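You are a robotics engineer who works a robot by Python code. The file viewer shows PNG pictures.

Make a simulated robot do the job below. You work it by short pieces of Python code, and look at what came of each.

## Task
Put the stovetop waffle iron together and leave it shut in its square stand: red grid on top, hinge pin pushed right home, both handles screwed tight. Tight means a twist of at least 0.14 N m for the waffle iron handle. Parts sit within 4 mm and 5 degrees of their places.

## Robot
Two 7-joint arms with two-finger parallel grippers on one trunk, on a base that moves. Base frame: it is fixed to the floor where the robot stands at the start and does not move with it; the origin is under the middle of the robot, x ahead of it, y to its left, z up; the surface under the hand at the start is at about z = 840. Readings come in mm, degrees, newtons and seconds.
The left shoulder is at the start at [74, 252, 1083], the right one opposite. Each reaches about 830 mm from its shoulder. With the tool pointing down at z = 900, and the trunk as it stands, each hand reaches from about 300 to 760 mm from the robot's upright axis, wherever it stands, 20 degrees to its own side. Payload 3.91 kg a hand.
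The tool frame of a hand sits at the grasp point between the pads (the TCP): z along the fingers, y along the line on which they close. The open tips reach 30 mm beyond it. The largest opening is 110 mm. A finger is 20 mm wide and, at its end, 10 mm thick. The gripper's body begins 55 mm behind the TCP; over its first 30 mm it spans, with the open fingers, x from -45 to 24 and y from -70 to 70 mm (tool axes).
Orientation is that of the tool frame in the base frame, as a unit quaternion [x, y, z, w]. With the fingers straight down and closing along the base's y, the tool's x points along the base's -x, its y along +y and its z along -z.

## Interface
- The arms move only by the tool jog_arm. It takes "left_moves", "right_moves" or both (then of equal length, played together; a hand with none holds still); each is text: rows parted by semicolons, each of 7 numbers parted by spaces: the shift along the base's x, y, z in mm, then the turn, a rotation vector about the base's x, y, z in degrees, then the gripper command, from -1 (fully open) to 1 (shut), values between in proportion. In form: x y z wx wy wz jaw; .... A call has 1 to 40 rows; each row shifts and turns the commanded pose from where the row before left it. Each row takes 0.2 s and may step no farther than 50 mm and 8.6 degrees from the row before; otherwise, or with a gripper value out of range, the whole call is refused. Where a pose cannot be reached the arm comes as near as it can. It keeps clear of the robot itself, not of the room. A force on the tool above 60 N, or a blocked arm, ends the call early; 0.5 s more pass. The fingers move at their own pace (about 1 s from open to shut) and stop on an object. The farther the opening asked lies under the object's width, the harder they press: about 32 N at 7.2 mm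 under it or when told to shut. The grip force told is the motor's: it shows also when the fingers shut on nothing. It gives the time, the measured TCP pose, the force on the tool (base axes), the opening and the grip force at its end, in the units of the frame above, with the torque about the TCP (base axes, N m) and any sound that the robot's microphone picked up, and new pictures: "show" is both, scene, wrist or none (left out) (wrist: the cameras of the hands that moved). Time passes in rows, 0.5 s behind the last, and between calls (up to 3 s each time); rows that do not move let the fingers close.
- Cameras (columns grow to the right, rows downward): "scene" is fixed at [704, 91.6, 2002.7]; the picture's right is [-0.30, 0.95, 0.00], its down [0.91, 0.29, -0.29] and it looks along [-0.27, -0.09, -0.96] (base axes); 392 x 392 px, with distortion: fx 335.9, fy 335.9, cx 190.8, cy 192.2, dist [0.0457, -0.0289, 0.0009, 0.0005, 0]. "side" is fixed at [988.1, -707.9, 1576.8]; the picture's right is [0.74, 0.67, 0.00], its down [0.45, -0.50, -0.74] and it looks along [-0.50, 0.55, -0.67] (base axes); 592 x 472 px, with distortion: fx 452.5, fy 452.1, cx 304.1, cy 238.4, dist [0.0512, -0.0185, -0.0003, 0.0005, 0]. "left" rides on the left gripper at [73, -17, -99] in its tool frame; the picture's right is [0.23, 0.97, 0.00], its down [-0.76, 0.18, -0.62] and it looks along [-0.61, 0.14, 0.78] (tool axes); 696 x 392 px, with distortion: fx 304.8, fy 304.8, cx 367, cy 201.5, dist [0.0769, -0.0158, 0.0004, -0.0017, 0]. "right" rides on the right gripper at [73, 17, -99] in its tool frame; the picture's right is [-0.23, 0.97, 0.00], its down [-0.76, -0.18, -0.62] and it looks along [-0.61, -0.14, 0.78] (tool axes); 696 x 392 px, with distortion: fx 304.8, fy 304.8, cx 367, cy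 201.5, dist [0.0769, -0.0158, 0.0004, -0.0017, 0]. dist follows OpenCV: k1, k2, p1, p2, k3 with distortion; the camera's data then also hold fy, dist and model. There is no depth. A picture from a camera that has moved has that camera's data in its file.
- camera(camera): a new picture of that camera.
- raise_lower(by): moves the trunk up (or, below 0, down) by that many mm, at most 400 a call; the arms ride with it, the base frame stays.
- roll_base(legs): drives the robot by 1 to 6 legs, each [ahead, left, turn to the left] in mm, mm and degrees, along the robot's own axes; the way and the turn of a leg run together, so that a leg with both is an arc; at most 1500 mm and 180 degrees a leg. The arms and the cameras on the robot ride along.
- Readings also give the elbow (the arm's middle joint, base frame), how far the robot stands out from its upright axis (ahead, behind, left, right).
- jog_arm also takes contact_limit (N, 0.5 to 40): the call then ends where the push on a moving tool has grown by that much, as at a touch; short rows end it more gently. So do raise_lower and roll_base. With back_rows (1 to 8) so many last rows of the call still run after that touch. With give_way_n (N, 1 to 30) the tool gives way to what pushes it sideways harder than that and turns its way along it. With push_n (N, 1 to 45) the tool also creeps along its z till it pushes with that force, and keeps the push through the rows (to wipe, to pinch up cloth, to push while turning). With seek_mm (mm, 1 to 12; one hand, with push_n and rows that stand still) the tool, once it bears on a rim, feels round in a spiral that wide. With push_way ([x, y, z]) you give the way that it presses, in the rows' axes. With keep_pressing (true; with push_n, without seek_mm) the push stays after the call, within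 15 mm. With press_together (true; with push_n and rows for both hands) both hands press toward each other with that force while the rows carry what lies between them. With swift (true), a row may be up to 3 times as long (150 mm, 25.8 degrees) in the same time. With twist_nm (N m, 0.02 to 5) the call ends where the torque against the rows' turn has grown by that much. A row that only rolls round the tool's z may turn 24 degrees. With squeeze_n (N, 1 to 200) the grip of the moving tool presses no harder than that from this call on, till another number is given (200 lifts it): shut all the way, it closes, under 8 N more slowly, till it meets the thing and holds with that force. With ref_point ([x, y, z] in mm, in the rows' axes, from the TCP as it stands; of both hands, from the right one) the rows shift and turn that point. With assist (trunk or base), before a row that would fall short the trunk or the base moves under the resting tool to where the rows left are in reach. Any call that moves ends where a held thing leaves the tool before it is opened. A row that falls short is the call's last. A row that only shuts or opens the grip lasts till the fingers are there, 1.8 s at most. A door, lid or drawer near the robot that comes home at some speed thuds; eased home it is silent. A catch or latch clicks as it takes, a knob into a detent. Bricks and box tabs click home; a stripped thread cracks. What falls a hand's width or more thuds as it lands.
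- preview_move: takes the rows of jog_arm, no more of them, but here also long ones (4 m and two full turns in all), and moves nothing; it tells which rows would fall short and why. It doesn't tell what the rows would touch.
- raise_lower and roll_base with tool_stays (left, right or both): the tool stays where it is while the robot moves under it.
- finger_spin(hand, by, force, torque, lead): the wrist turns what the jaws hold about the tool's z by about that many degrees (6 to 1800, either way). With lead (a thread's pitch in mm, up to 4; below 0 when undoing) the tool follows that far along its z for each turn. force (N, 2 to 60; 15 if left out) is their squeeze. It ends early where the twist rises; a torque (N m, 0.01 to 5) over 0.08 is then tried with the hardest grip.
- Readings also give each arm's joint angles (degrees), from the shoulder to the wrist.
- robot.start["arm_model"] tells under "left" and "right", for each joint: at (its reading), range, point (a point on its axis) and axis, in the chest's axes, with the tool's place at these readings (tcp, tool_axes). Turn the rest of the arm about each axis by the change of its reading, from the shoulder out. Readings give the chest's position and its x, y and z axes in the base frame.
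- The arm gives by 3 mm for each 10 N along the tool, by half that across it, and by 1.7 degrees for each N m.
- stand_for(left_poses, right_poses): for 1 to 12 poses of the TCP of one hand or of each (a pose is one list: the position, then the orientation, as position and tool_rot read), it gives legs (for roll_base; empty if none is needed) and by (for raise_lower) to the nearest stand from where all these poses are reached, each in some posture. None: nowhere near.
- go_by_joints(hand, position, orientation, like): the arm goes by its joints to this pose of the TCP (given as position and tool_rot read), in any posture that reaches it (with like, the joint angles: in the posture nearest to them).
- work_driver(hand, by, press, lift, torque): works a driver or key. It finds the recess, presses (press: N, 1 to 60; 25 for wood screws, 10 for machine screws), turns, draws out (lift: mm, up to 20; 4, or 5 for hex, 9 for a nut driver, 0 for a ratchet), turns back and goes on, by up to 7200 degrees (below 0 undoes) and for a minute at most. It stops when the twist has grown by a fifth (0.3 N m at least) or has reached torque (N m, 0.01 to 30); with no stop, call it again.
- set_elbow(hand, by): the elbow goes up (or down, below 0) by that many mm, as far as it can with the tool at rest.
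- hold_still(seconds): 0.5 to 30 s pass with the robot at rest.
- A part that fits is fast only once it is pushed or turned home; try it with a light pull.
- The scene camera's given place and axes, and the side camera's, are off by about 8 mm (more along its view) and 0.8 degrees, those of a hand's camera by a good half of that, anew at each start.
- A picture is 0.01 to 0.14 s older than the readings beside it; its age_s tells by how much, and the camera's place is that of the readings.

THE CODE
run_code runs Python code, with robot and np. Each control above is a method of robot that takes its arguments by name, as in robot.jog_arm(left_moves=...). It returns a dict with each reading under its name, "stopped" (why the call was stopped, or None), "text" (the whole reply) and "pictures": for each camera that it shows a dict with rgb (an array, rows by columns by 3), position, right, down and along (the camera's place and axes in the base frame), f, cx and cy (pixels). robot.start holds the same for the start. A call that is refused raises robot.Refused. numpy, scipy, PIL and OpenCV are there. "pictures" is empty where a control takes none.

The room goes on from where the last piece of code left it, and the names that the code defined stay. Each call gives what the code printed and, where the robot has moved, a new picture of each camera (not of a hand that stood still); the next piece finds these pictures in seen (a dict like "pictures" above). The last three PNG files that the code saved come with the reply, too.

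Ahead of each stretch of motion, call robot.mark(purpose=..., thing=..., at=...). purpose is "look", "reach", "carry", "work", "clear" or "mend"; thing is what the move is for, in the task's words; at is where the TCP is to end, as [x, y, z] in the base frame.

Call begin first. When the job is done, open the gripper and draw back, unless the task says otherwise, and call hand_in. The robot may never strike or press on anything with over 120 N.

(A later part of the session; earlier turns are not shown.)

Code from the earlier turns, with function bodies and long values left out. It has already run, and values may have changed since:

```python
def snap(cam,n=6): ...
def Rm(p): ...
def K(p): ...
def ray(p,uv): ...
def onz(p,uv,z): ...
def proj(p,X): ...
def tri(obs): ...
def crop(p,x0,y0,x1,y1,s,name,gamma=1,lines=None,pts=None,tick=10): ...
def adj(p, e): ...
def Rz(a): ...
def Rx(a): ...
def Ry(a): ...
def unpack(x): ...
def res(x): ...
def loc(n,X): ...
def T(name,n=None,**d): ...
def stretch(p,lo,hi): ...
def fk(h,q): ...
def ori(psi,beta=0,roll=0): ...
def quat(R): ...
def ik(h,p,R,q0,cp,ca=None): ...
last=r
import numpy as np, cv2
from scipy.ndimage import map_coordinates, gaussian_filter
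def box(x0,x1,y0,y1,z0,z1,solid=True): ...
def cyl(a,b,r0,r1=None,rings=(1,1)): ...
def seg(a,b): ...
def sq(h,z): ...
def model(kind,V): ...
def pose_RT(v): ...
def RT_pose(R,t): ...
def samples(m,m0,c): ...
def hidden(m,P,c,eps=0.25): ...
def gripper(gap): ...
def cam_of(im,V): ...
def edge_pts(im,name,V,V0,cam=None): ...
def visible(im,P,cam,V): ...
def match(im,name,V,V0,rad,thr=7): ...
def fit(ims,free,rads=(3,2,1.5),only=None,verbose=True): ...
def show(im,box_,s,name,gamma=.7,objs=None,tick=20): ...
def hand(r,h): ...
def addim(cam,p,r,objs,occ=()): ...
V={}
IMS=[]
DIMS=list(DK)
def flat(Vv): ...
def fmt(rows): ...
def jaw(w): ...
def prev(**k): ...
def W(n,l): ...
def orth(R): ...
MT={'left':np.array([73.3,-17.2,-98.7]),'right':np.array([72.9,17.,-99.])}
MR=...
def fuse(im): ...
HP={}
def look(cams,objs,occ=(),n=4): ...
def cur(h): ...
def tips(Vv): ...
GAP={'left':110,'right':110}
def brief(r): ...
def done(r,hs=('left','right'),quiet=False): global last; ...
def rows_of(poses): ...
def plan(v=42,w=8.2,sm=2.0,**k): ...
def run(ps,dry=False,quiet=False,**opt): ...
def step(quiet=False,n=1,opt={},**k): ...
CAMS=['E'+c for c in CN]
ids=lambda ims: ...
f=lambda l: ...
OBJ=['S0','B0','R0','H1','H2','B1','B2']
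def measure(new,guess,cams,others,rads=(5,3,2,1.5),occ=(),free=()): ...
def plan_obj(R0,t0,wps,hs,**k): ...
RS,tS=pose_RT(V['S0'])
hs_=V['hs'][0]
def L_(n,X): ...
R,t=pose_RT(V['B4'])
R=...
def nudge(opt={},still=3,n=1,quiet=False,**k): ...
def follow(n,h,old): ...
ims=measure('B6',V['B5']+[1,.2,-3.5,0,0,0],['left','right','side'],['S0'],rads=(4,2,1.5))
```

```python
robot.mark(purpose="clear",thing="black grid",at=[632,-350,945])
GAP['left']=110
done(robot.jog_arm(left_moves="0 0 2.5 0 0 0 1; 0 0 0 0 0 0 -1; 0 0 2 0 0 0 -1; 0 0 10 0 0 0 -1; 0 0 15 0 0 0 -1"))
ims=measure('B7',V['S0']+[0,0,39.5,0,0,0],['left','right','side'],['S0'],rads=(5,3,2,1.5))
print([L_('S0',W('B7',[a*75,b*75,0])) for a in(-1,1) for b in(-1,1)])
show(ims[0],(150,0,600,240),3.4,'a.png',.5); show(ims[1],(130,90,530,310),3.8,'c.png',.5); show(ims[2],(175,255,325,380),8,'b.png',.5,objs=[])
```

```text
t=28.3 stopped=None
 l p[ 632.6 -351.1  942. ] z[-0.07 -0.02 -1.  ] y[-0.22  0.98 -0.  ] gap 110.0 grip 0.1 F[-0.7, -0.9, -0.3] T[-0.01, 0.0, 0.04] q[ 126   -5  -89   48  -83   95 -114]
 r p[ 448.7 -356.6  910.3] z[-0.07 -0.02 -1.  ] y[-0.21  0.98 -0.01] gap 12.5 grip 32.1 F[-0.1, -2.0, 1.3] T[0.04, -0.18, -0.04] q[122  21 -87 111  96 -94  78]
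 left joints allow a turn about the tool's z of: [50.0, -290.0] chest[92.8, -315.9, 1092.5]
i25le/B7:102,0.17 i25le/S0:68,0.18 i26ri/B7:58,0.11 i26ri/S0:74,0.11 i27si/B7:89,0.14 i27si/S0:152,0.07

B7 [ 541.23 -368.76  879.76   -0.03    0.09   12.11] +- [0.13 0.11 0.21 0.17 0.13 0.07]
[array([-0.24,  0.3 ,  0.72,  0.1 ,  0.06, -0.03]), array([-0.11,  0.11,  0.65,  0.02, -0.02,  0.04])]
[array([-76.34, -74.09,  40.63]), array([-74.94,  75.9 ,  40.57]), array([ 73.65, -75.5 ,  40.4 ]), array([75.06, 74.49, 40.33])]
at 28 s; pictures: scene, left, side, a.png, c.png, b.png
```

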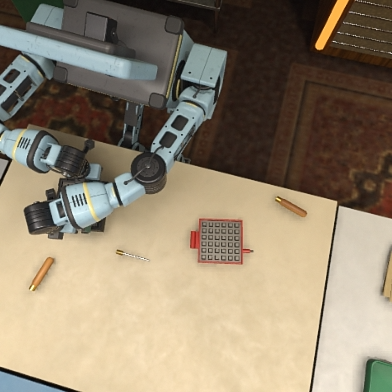

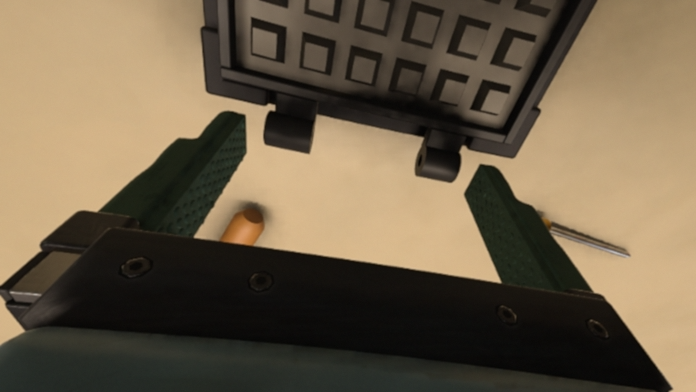

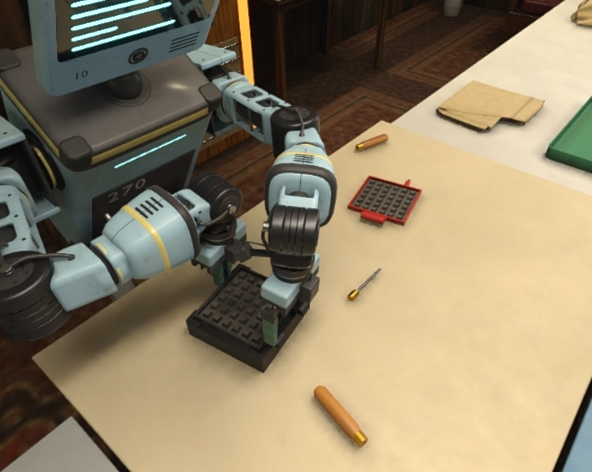

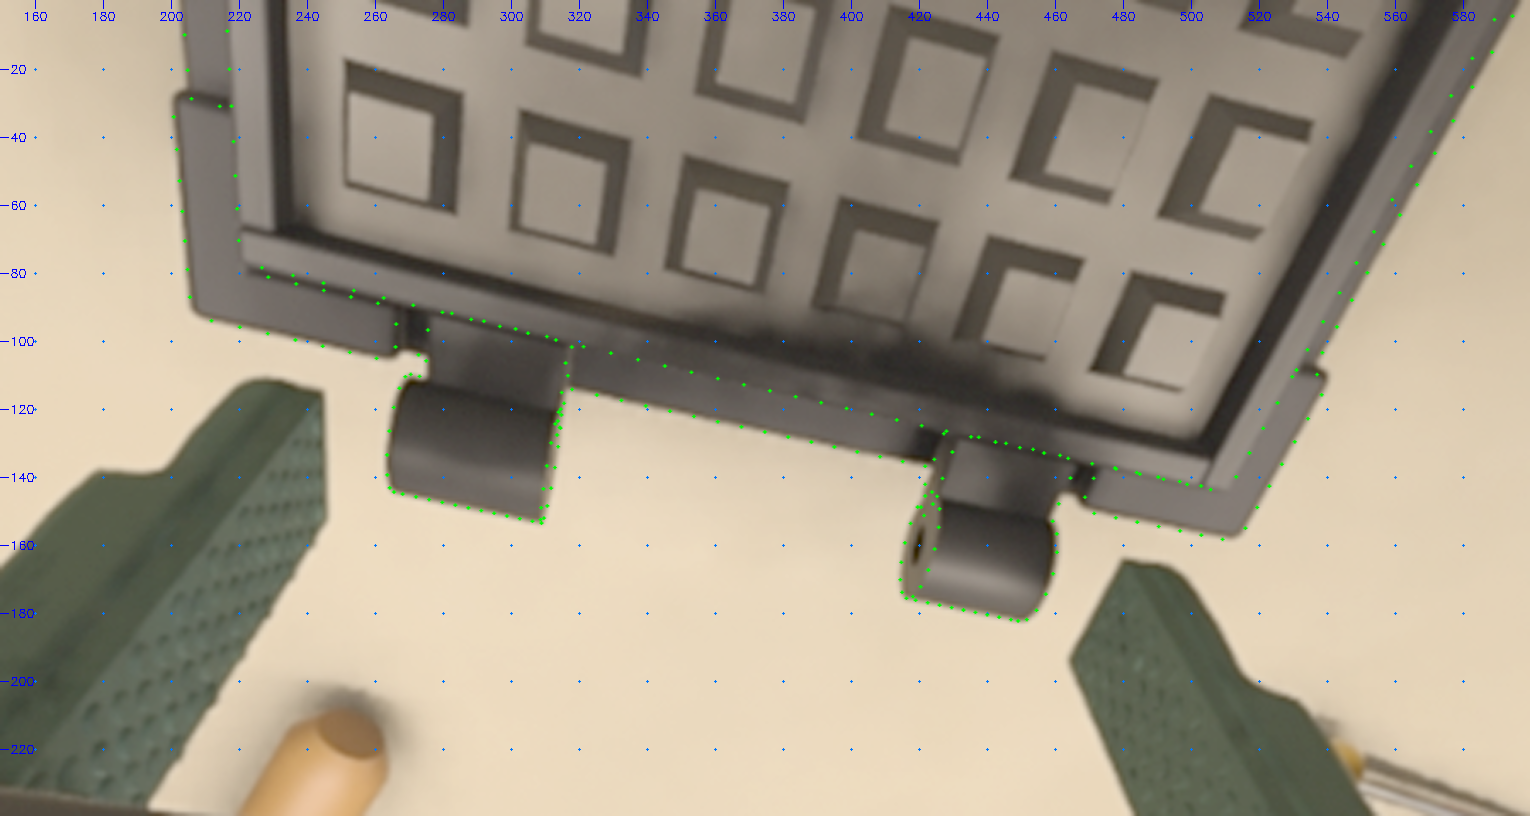

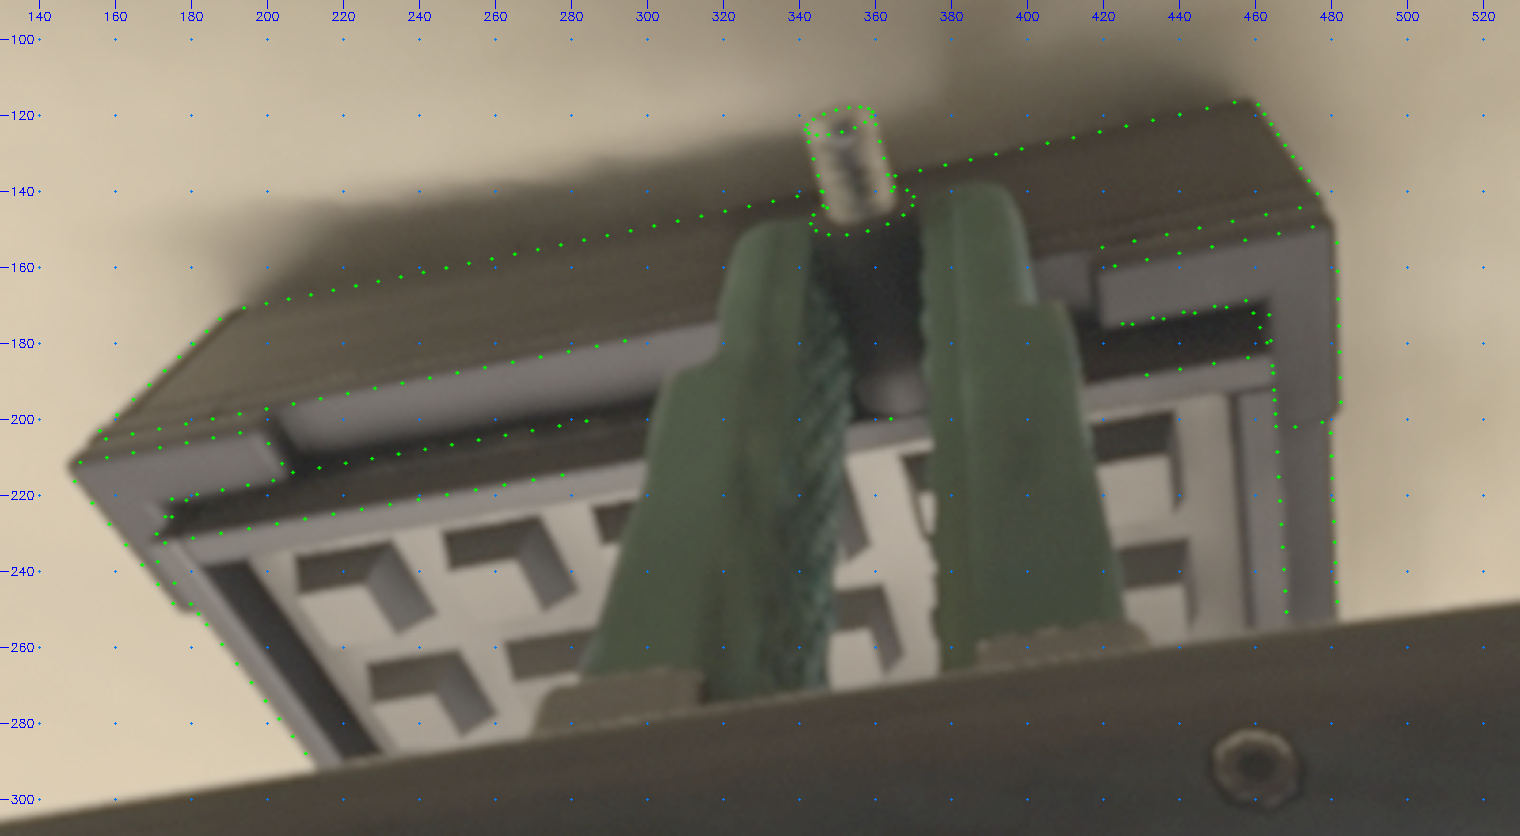

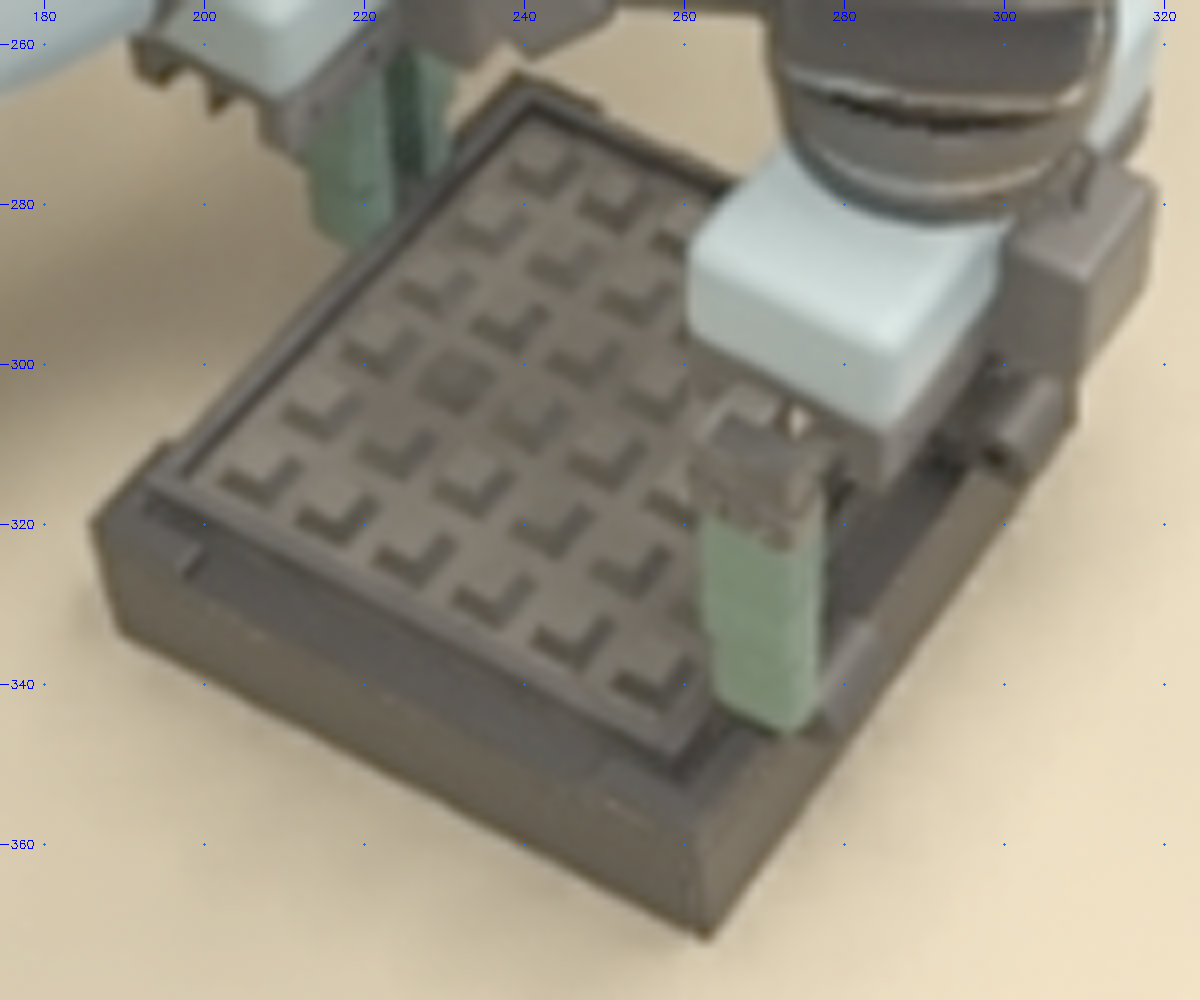

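```python
robot.mark(purpose="clear",thing="black grid",at=[430,-450,975])
step(right=[34],quiet=True)
psi=V['R0'][5]+180
robot.mark(purpose="reach",thing="red grid",at=list(W('R0',[94,0,32]).round()))
pl=cur('left')[0]; pr_=cur('right')[0]
ps=plan(left=[(pl+[-12,60,25],ori(30)),(W('R0',[94,0,110]),ori(psi),80),(W('R0',[94,0,66]),None)],right=[(pr_+[-3,0,50],None),([430,-450,975],ori(18)),(None,None)])
run(ps,dry=True); run(ps)
V['B8']=V['B7'].copy()
ims=look(['left','right','side','scene'],['R0','S0','B8','H1','H2'])
EXTRA=[flat,tips]; OBJ+=['B7','B8']
use=[im for im in IMS if not set(im['objs'])&{'B3','B4','B5','B6'}]
fit(use,CAMS+OBJ+['zt','tip']+DIMS+ids(use),rads=(3,2,1.5)); EXTRA=[]; print([V[i] for i in ids(ims)])
show(ims[0],(100,0,696,300),2.5,'a.png')
```

```text
15 rows: every row is in reach
t=32.7 stopped=None
 l p[543.   40.9 905.8] z[-0.   -0.01 -1.  ] y[-0.96 -0.27  0.  ] gap 79.9 grip 0.1 F[0.8, 0.8, -0.2] T[0.02, 0.01, -0.04] q[124  62 -92 102 -88  90 -34]
 r p[ 433.  -449.2  974.4] z[-0.01  0.   -1.  ] y[-0.31  0.95  0.01] gap 34.4 grip 0.0 F[-0.4, -0.4, 0.4] T[-0.03, 0.02, 0.01] q[126  39 -80 124 101 -98  69]
 left joints allow a turn about the tool's z of: [130.0, -200.0]
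 right joints allow a turn about the tool's z of: [100.0, -240.0] chest[91.9, -314.8, 1093.6]
i0sc/S0:351,0.16 i0sc/B0:256,0.10 i0sc/R0:379,0.27 i0sc/H1:127,0.14 i0sc/H2:121,0.07 i1si/S0:356,0.08 i1si/B0:279,0.18 i1si/R0:218,0.14 i1si/H1:131,0.05 i1si/H2:104,0.15 i2le/S0:151,0.16 i2le/B0:125,0.10 i2le/R0:169,0.11 i2le/H1:90,0.07 i2le/H2:132,0.13 i3ri/S0:358,0.12 i3ri/B0:115,0.18 i3ri/R0:110,0.25 i3ri/H1:135,0.17 i4le/S0:291,0.11 i4le/B0:218,0.21 i4le/R0:137,0.12 i4le/H1:61,0.13 i5ri/S0:214,0.10 i5ri/H1:14,0.15 i6le/S0:43,0.20 i6le/B0:129,0.19 i6le/R0:95,0.16 i7le/B1:100,0.10 i7le/R0:82,0.14 i7le/S0:20,0.07 i8si/B1:189,0.11 i8si/R0:184,0.15 i8si/S0:355,0.09 i9ri/B1:91,0.10 i9ri/S0:283,0.09 i10le/B2:101,0.12 i10le/R0:45,0.13 i10le/S0:16,0.07 i11ri/B2:73,0.07 i11ri/S0:77,0.10 i12si/B2:154,0.12 i12si/R0:188,0.15 i12si/S0:359,0.09 i25le/B7:112,0.16 i25le/S0:65,0.17 i26ri/B7:59,0.09 i26ri/S0:75,0.09 i27si/B7:84,0.12 i27si/S0:153,0.07 i28le/R0:83,0.14 i29ri/S0:116,0.19 i29ri/B8:96,0.23 i30si/R0:126,0.14 i30si/S0:170,0.18 i30si/B8:241,0.34 i30si/H1:131,0.07 i31sc/R0:184,0.22 i31sc/S0:184,0.15 i31sc/B8:263,0.68 i31sc/H1:127,0.14 i31sc/H2:126,0.08
zt=839.33 w=74.67 H=12.50 hx=93.95 hz=12.97 rk=8.75 zs=6.21 sy=30.12 sx=99.97 tx=110.79 rs=6.27 ki=30.19 ko=49.93 kc=52.57 kr=28.97 l0=4.29 l1=11.80 ws=85.51 hs=38.71 hg=44.43 gi=77.01 gl=56.75 wh=66.19 hl=114.87 fl=15.41 fr=9.40 hr=12.41 br=7.58
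Escene [ 3.79 -2.5   4.3   0.24  0.53 -0.14] +- [2.29 2.8  0.99 0.14 0.11 0.05]
Eside [ 3.63  5.68  2.17  0.45 -0.08 -0.1 ] +- [1.05 0.78 0.8  0.04 0.06 0.05]
Eleft [ 1.24 -0.49 -1.49 -0.17  0.09 -0.25] +- [0.21 0.28 0.27 0.06 0.06 0.06]
Eright [ 1.64 -2.8  -0.68 -0.21 -0.16  0.62] +- [0.23 0.33 0.33 0.07 0.07 0.06]
S0 [ 541.   -368.56  839.31   -0.     -0.     12.63] +- [0.35 0.22 0.11 0.02 0.02 0.06]
B0 [ 418.71 -110.74  839.37   -0.     -0.      2.35] +- [0.28 0.21 0.11 0.02 0.02 0.07]
R0 [515.14 129.23 839.33   0.    -0.01 -74.63] +- [0.35 0.3  0.11 0.02 0.02 0.08]
H1 [ 852.06 -415.93  851.7     0.     -0.01   -9.72] +- [0.55 0.45 0.15 0.02 0.05 0.15]
H2 [ 311.75  273.78  851.71   -0.     -0.01 -104.53] +- [0.48 0.52 0.15 0.02 0.05 0.17]
B1 [ 419.48 -108.63  845.12   -0.38   -3.62    2.44] +- [0.29 0.26 0.24 0.13 0.17 0.1 ]
B2 [ 451.55 -169.93  845.76   -0.35   -3.81   21.94] +- [0.29 0.22 0.19 0.14 0.13 0.09]
B7 [ 540.35 -368.55  879.84    0.      0.19   12.11] +- [0.36 0.24 0.27 0.18 0.15 0.09]
B8 [ 539.29 -370.15  883.69   -0.46   -1.63   11.19] +- [0.39 0.29 0.34 0.2  0.25 0.13]
tip [ 9.51  1.1  30.81] +- [0.11 0.2  0.46]
[array([-0.31, -0.58, -0.12, -0.11,  0.07,  0.  ]), array([-0.48, -0.5 , -0.13, -0.12,  0.07,  0.07])]
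at 33 s; pictures: scene, right, left, side, a.png
```

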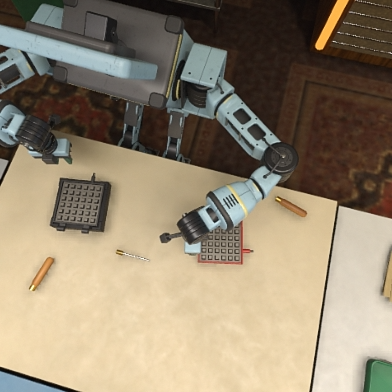

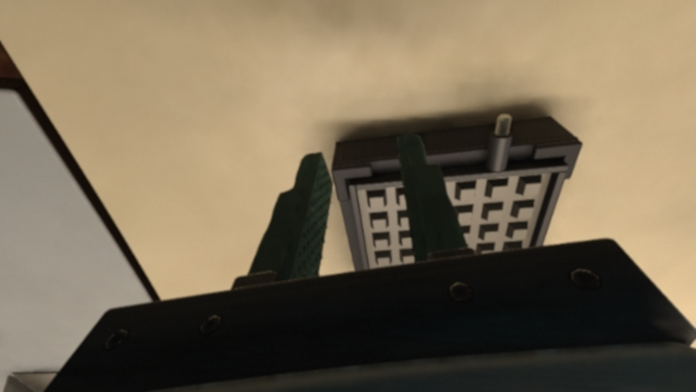

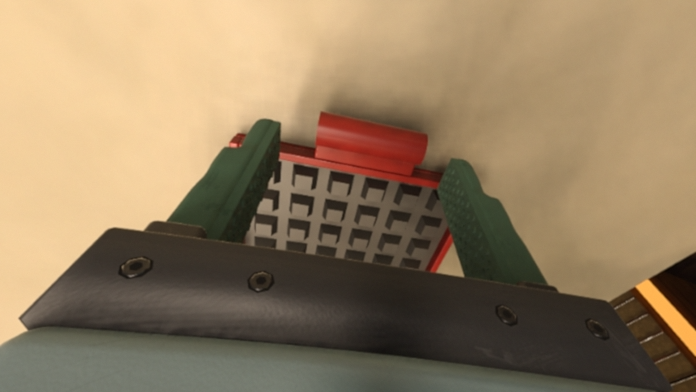

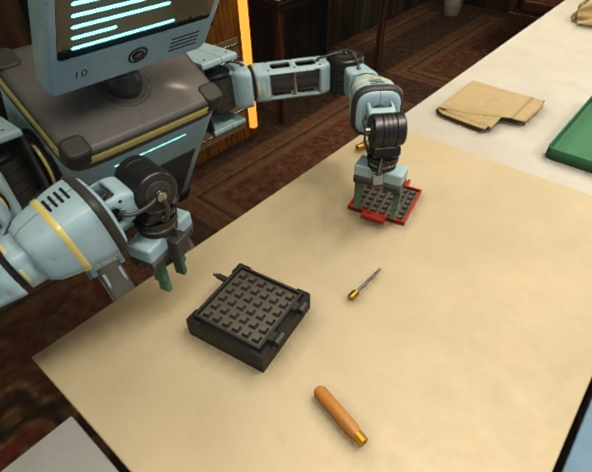

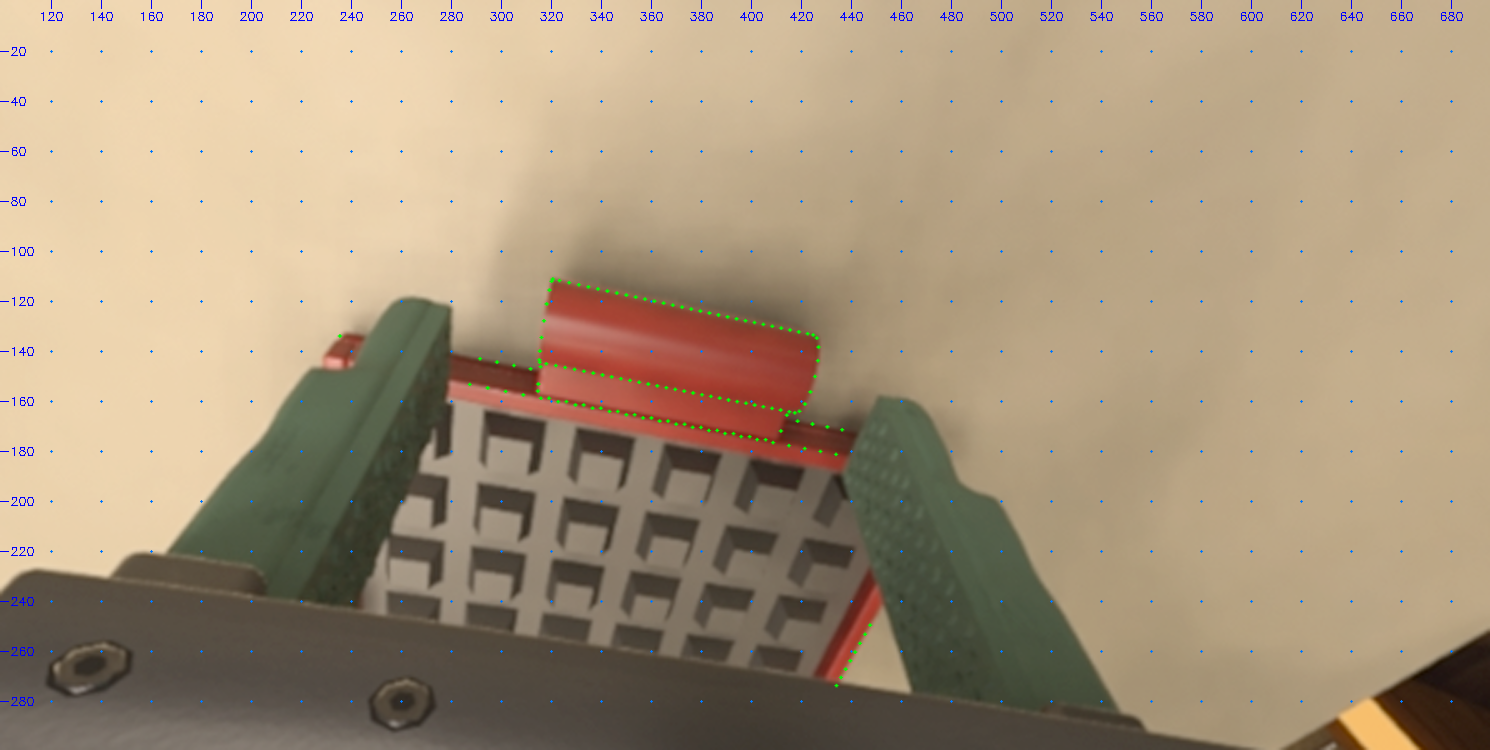

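```python
V['S1']=V['S0'].copy(); V['B8']=V['B7'].copy()
for im in ims: im['objs']=[o if o!='S0' else 'S1' for o in im['objs']]
def onTable(n): return lambda Vv:np.array([(Vv[n][2]-Vv['zt'][0])/.05,Vv[n][3]/.02,Vv[n][4]/.02])
EXTRA=[onTable('S1')]
fit(ims,['S1','B8']+ids(ims),rads=(5,4,3,2,1.5,1.5)); EXTRA=[]
show(ims[1],(320,90,600,280),5,'a.png',.5); show(ims[2],(175,255,325,380),8,'b.png',.5); show(ims[3],(35,160,125,245),12,'c.png',.5)
```

```text
i28le/R0:83,0.13 i29ri/S1:116,0.13 i29ri/B8:78,0.50 i30si/R0:125,0.14 i30si/S1:173,0.08 i30si/B8:287,0.45 i30si/H1:131,0.06 i31sc/R0:180,0.22 i31sc/S1:166,0.13 i31sc/B8:260,0.67 i31sc/H1:127,0.14 i31sc/H2:123,0.08

S1 [ 540.88 -367.94  839.33   -0.      0.     12.34] +- [0.16 0.15 0.05 0.02 0.02 0.1 ]
B8 [ 539.3  -368.77  886.65   -3.71   -2.66   11.59] +- [0.23 0.2  0.28 0.25 0.24 0.13]
at 33 s; pictures: a.png, b.png, c.png
```

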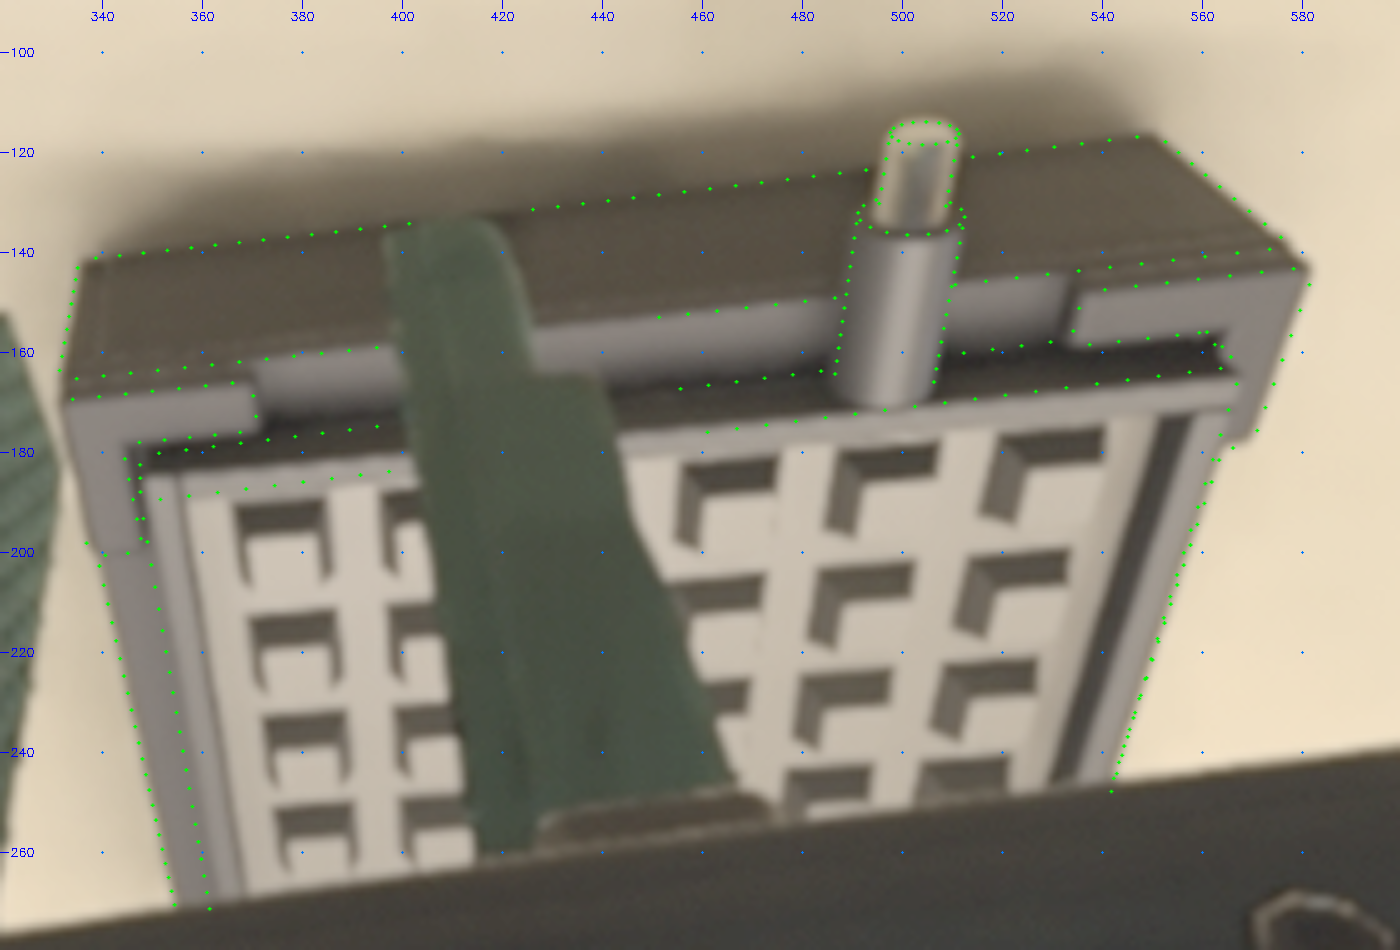

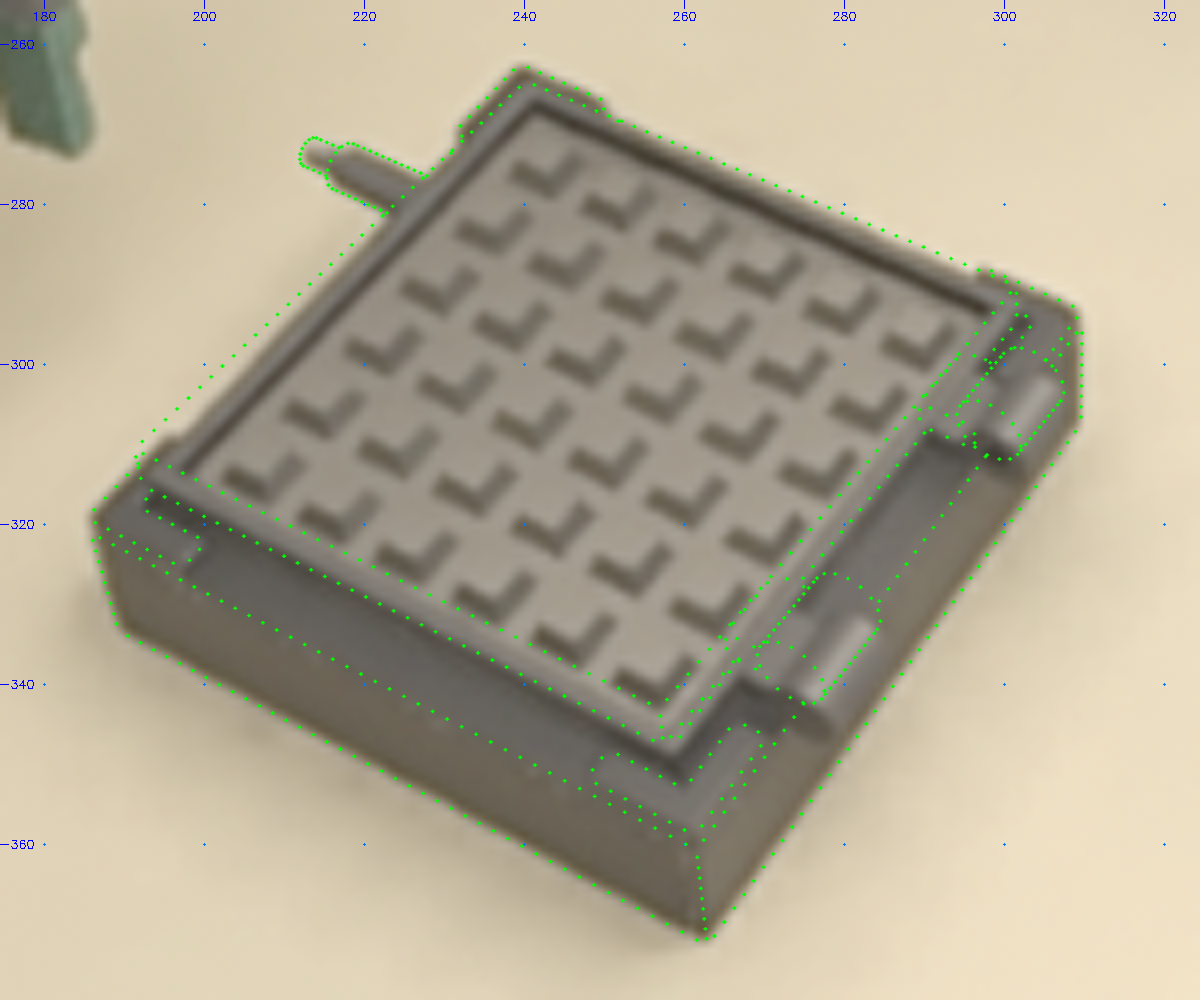

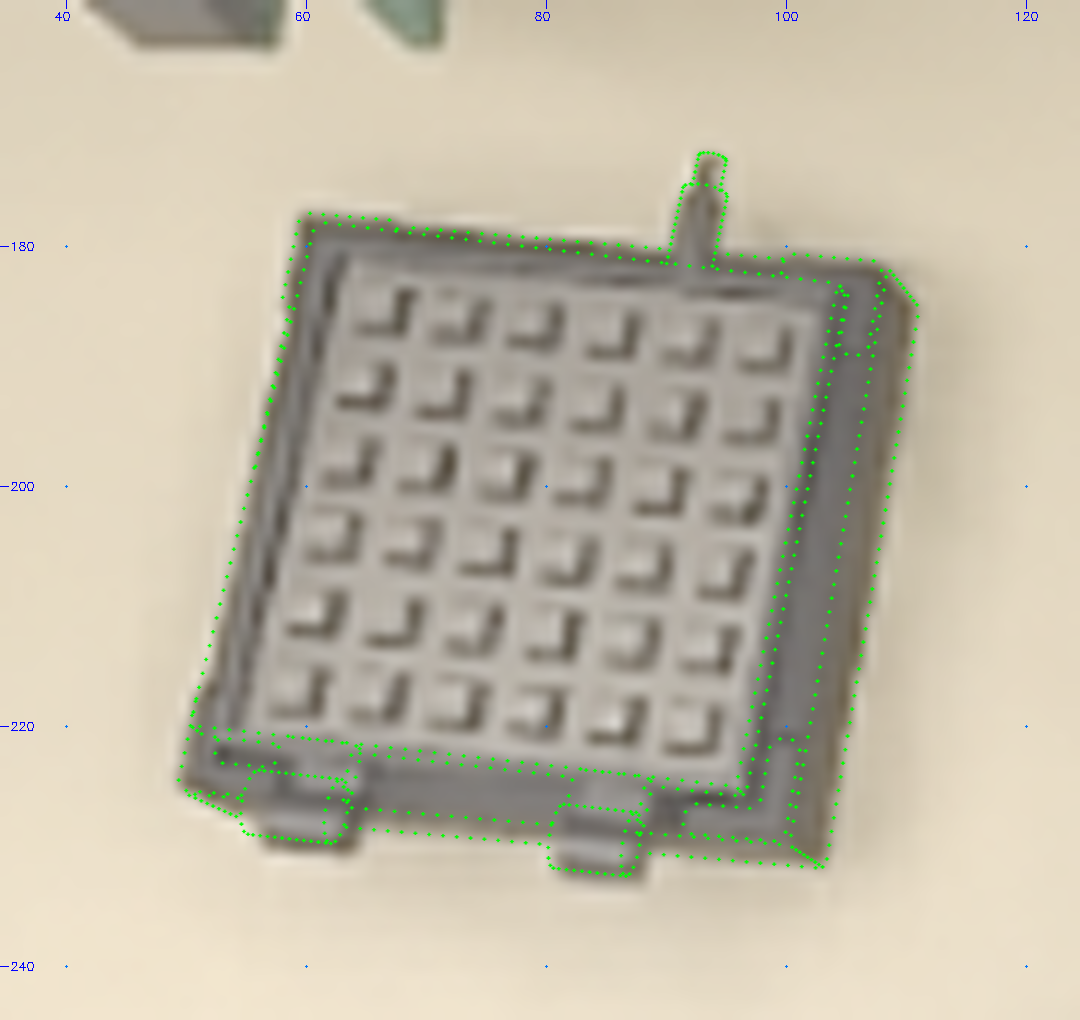

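```python
def match(im,name,V,V0,rad,thr=7):
    P,T,cam=edge_pts(im,name,V,V0); ok=visible(im,P,cam,V)
    def qn(P,T):
        q=proj(cam,P); tq=proj(cam,P+T)-q; n=np.stack([-tq[:,1],tq[:,0]],1); return q,n/(np.linalg.norm(n,axis=1)[:,None]+1e-9)
    if im['cam'] not in MT: rad=max(1.25,rad/2)
    q,n=qn(P,T); Hh,Ww=im['p']['rgb'].shape[:2]
    ok&=(q[:,0]>3)&(q[:,0]<Ww-4)&(q[:,1]>3)&(q[:,1]<Hh-4); idx=np.where(ok)[0]
    if len(idx)==0: return idx,q[idx],n[idx],np.zeros(0)
    if 'f' not in im: im['f']=gaussian_filter(im['p']['rgb'].astype(float),(0.5,0.5,0))
    s=np.arange(-rad-.5,rad+.51,0.25); X=q[idx,None]+n[idx,None]*s[None,:,None]
    I=np.stack([map_coordinates(im['f'][...,k],[X[...,1],X[...,0]],order=3,mode='nearest') for k in range(3)],-1)
    G=np.linalg.norm(I[:,2:]-I[:,:-2],axis=2)*2/1.73; s=s[1:-1]; j=G.argmax(1); r=np.arange(len(j)); good=(j>0)&(j<len(s)-1)&(G[r,j]>thr); j=np.clip(j,1,len(s)-2)
    a,b,c=G[r,j-1],G[r,j],G[r,j+1]; off=s[j]+0.25*0.5*(a-c)/(a-2*b+c-1e-9); tg=q[idx]+n[idx]*off[:,None]
    Q=[q[idx]];N=[n[idx]];ID=[idx]
    for o in im['objs']:
        if o!=name:
            P2,T2,_=edge_pts(im,o,V,V0,cam); k=visible(im,P2,cam,V); q2,n2=qn(P2[k],T2[k]); Q.append(q2);N.append(n2);ID.append(np.full(len(q2),-9))
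    Q,N,ID=map(np.concatenate,(Q,N,ID))
    dq=Q[None]-q[idx][:,None]; dn=np.einsum('ijk,ik->ij',dq,n[idx]); dt=np.sqrt(np.maximum((dq**2).sum(2)-dn**2,0)); par=np.abs(n[idx]@N.T)>.9
    sc=cam['f']/np.linalg.norm(P[idx]-cam['position'],axis=1)
    near=(par&(dt<2.6*sc[:,None])&((np.abs(dn)>.35)|(ID<0)[None])&(np.abs(dn)<rad+1.5)&(np.abs(ID[None]-idx[:,None])>1)).any(1)
    N3=(n[idx,0:1]*cam['right']+n[idx,1:2]*cam['down'])*0.4; h1=np.zeros(len(idx),bool); h2=h1.copy()
    for o in im['objs']:
        R,t=pose_RT(V[o]); m=model(o[0],V); cl=R.T@(cam['position']-t); far=lambda Z:((cam['position']+(Z-cam['position'])*3)-t)@R
        h1|=hidden(m,far(P[idx]+N3),cl,0); h2|=hidden(m,far(P[idx]-N3),cl,0)
    good&=~(h1&h2)|~near
    return idx[good],tg[good],n[idx][good],np.clip(b/25,.3,1)[good]
def level(n,z): return lambda Vv:np.array([(Vv[n][2]-Vv['zt'][0]-z)/.3,Vv[n][3]/.02,Vv[n][4]/.02])
V['B8']=V['B7'].copy(); OBJ+=['S1']
EX0=[flat,tips,onTable('S1'),level('B7',40),level('B8',40)]; EXTRA=EX0
fit(use,CAMS+OBJ+['zt','tip']+DIMS+ids(use),rads=(2,1.5,1.5)); EXTRA=[]
def refine(im):
    h=im['cam']; c=adj(im['p'],V[im['id']]); R=orth(Rm(c).T@MR[h]); HP[h]=(c['position']-R@MT[h],R,im['hands'][h][2])
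refine(ims[0]); psi=V['R0'][5]+180
run(plan(left=[(W('R0',[93.5,0,32.3]),ori(psi),72)],v=20,sm=1),contact_limit=6)
if not last['stopped']: step(left=[0])
```

```text
i0sc/S0:350,0.15 i0sc/B0:277,0.10 i0sc/R0:374,0.25 i0sc/H1:120,0.13 i0sc/H2:123,0.07 i1si/S0:359,0.08 i1si/B0:315,0.14 i1si/R0:226,0.14 i1si/H1:133,0.06 i1si/H2:113,0.13 i2le/S0:151,0.16 i2le/B0:129,0.10 i2le/R0:170,0.12 i2le/H1:90,0.07 i2le/H2:132,0.12 i3ri/S0:358,0.10 i3ri/B0:115,0.19 i3ri/R0:112,0.23 i3ri/H1:135,0.17 i4le/S0:292,0.11 i4le/B0:218,0.20 i4le/R0:153,0.13 i4le/H1:62,0.14 i5ri/S0:213,0.10 i5ri/H1:14,0.11 i6le/S0:40,0.19 i6le/B0:122,0.21 i6le/R0:94,0.16 i7le/B1:101,0.10 i7le/R0:81,0.12 i7le/S0:20,0.08 i8si/B1:175,0.10 i8si/R0:193,0.15 i8si/S0:358,0.08 i9ri/B1:91,0.10 i9ri/S0:284,0.09 i10le/B2:102,0.11 i10le/R0:43,0.10 i10le/S0:16,0.07 i11ri/B2:73,0.07 i11ri/S0:77,0.10 i12si/B2:151,0.12 i12si/R0:193,0.15 i12si/S0:359,0.08 i25le/B7:95,0.11 i25le/S0:64,0.16 i26ri/B7:55,0.14 i26ri/S0:70,0.12 i27si/B7:52,0.04 i27si/S0:146,0.07 i28le/R0:83,0.12 i29ri/S1:114,0.15 i29ri/B8:88,0.15 i30si/R0:126,0.13 i30si/S1:201,0.08 i30si/B8:167,0.12 i30si/H1:133,0.07 i31sc/R0:186,0.20 i31sc/S1:183,0.11 i31sc/B8:126,0.17 i31sc/H1:120,0.13 i31sc/H2:121,0.07
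zt=839.33 w=74.67 H=12.54 hx=93.91 hz=13.02 rk=8.74 zs=6.23 sy=30.04 sx=100.12 tx=110.79 rs=6.26 ki=30.18 ko=49.94 kc=52.57 kr=28.97 l0=4.33 l1=11.72 ws=85.54 hs=38.67 hg=44.23 gi=77.14 gl=56.74 wh=66.19 hl=114.84 fl=15.49 fr=9.45 hr=12.41 br=7.58
Escene [ 4.   -3.21  4.62  0.27  0.54 -0.13] +- [2.28 2.77 0.98 0.13 0.11 0.05]
Eside [ 3.41  5.83  2.32  0.44 -0.09 -0.07] +- [1.04 0.77 0.79 0.04 0.06 0.05]
Eleft [ 1.22 -0.46 -1.45 -0.17  0.08 -0.25] +- [0.2  0.28 0.27 0.06 0.06 0.06]
Eright [ 1.57 -2.77 -0.62 -0.22 -0.19  0.63] +- [0.23 0.33 0.32 0.07 0.06 0.06]
S0 [ 541.1  -368.61  839.3    -0.     -0.     12.68] +- [0.34 0.22 0.11 0.02 0.02 0.06]
B0 [ 418.77 -110.75  839.36   -0.     -0.      2.35] +- [0.28 0.21 0.11 0.02 0.02 0.07]
R0 [515.13 129.19 839.33   0.    -0.01 -74.64] +- [0.35 0.3  0.11 0.02 0.02 0.08]
H1 [ 852.07 -415.86  851.69    0.     -0.02   -9.71] +- [0.54 0.45 0.14 0.02 0.05 0.14]
H2 [ 311.71  273.77  851.71    0.     -0.01 -104.54] +- [0.48 0.52 0.15 0.02 0.05 0.17]
B1 [ 419.54 -108.66  845.07   -0.36   -3.64    2.46] +- [0.29 0.26 0.24 0.13 0.17 0.1 ]
B2 [ 451.6  -169.95  845.73   -0.36   -3.83   21.95] +- [0.29 0.22 0.18 0.13 0.12 0.09]
B7 [ 540.61 -368.61  879.53   -0.      0.     12.15] +- [0.36 0.24 0.22 0.02 0.02 0.09]
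B8 [ 540.03 -367.69  879.41    0.      0.     11.7 ] +- [0.38 0.28 0.24 0.02 0.02 0.12]
S1 [ 540.84 -367.91  839.34   -0.      0.     12.33] +- [0.37 0.26 0.11 0.02 0.02 0.11]
tip [ 9.51  1.07 30.77] +- [0.11 0.2  0.46]
t=34.5 stopped=None
 l p[539.6  39.3 871.7] z[-0.01  0.01 -1.  ] y[-0.96 -0.26  0.01] gap 71.9 grip 0.0 F[-0.6, -0.5, -0.6] T[-0.02, -0.01, 0.0] q[122  62 -95 103 -90  86 -34]
 r p[ 433.  -449.2  974.3] z[-0.01  0.   -1.  ] y[-0.31  0.95  0.01] gap 34.4 grip 0.1 F[-0.3, -0.8, 0.1] T[0.01, 0.02, 0.01] q[126  39 -80 124 101 -98  69]
 left joints allow a turn about the tool's z of: [130.0, -200.0] chest[91.0, -314.2, 1092.8]
t=35.6 stopped=None
 l p[539.3  40.2 871.2] z[-0.  0. -1.] y[-0.96 -0.26  0.  ] gap 58.0 grip 31.8 F[-0.1, -0.1, 0.4] T[0.01, 0.05, 0.04] q[122  62 -95 103 -90  86 -34]
 r p[ 433.  -449.   974.4] z[-0.01  0.   -1.  ] y[-0.31  0.95  0.01] gap 34.4 grip 0.1 F[0.6, 0.8, -0.7] T[-0.02, -0.03, 0.0] q[126  39 -80 124 101 -98  69]
 left_mean force: [0.12, 0.13, -0.02]
 right_mean force: [0.1, 0.27, -0.16]
 left joints allow a turn about the tool's z of: [130.0, -200.0] chest[91.0, -314.1, 1092.9]
at 36 s; pictures: scene, left, side
```

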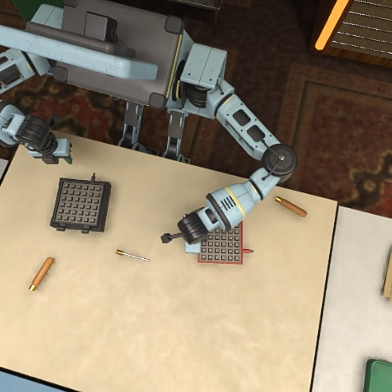

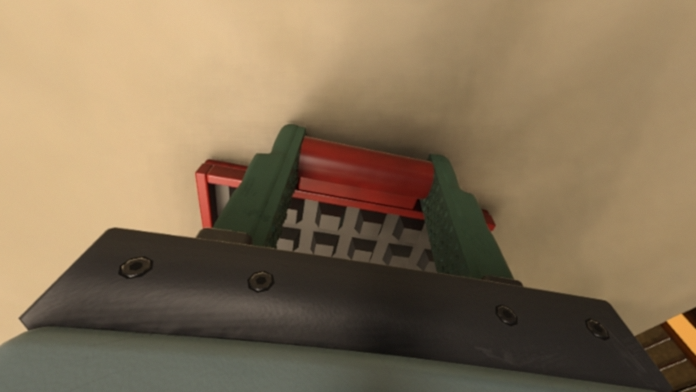

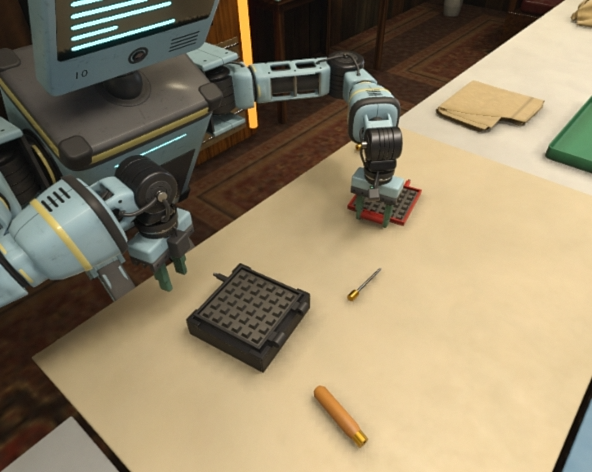

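```python
ims=measure('R1',V['R0'],['left','side'],['S1','B8'],rads=(3,2,1.5))
pl,Rl,_=cur('left'); hk=W('R1',[94,0,13]); kt=Rl.T@(hk-pl); print('hinge in tool',kt)
fw=Rz(psi)[:,0]
def at(hp,R,k): return (np.array(hp,float)-R@k,R)
arc=[at(hk+fw*(200*(1-np.cos(np.radians(e)))+11*np.sin(np.radians(e)))+[0,0,203*np.sin(np.radians(e))-11*(1-np.cos(np.radians(e)))],ori(psi,12*e/56),kt) for e in range(8,57,8)]
f2=Rz(20)[:,0]; T0=np.array([545,-125,839.3])-205*f2   # line where the stud lands
def lay(g,b,up=0): return at(T0+f2*205*np.sin(np.radians(g))+[0,0,205*np.cos(np.radians(g))+up],ori(20,b),kt)
rest=[at(arc[-1][0]+[0,20,45],ori(psi,5),kt),lay(20,-30,25),lay(20,-30),lay(40,-20),lay(60,-10),lay(82,0)]
run(plan(left=arc+rest,v=30),dry=True)
robot.mark(purpose="carry",thing="red grid",at=[545,-125,885])
run(plan(left=arc,v=22,sm=2))
R,t=pose_RT(V['R1']); Rn=R@Ry(-56); pl,Rl,_=cur('left')
ims=measure('R2',RT_pose(Rn,pl+Rl@kt-Rn@[94,0,13]),['left','side','scene'],['S1','B8'],rads=(6,4,2,1.5))
pl,Rl,_=cur('left'); print('hinge in tool',Rl.T@(W('R2',[94,0,13])-pl))
show(ims[0],(150,50,550,300),3.5,'a.png')
```

```text
i32le/R1:55,0.23 i33si/R1:117,0.12 i33si/S1:201,0.08 i33si/B8:172,0.12

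R1 [514.96 128.45 839.16   0.57  -0.34 -74.78] +- [0.32 0.6  0.72 0.52 0.34 0.26]
[array([-0.18,  0.22, -0.04,  0.03,  0.04, -0.01])]
hinge in tool [ 2.17  0.14 18.49]
30 rows: every row is in reach
t=38.6 stopped=None
 l p[ 513.9  130.7 1033.8] z[-0.05  0.2  -0.98] y[-0.96 -0.27 -0.01] gap 57.4 grip 31.0 F[-0.4, 0.6, -5.1] T[-0.31, -0.1, -0.01] q[144  66 -96  98 -87 112 -44]
 r p[ 433.2 -448.8  974.4] z[-0.01  0.   -1.  ] y[-0.31  0.95  0.01] gap 34.4 grip 0.0 F[0.7, -0.1, -0.7] T[0.01, -0.02, -0.01] q[126  39 -80 124 101 -98  69]
 left joints allow a turn about the tool's z of: [120.0, -210.0] chest[91.4, -313.8, 1092.3]
i34le/R2:44,0.67 i35si/R2:86,0.35 i35si/S1:201,0.07 i35si/B8:171,0.13 i36sc/R2:113,0.67 i36sc/S1:183,0.11 i36sc/B8:126,0.18

R2 [501.24 174.8  929.12   0.04 -58.05 -71.92] +- [0.35 0.51 0.53 0.47 0.29 0.57]
[array([-0.02,  0.46, -0.09,  0.07,  0.  ,  0.02])]
hinge in tool [-2.78 -1.82 19.5 ]
at 39 s; pictures: scene, left, side, a.png
```

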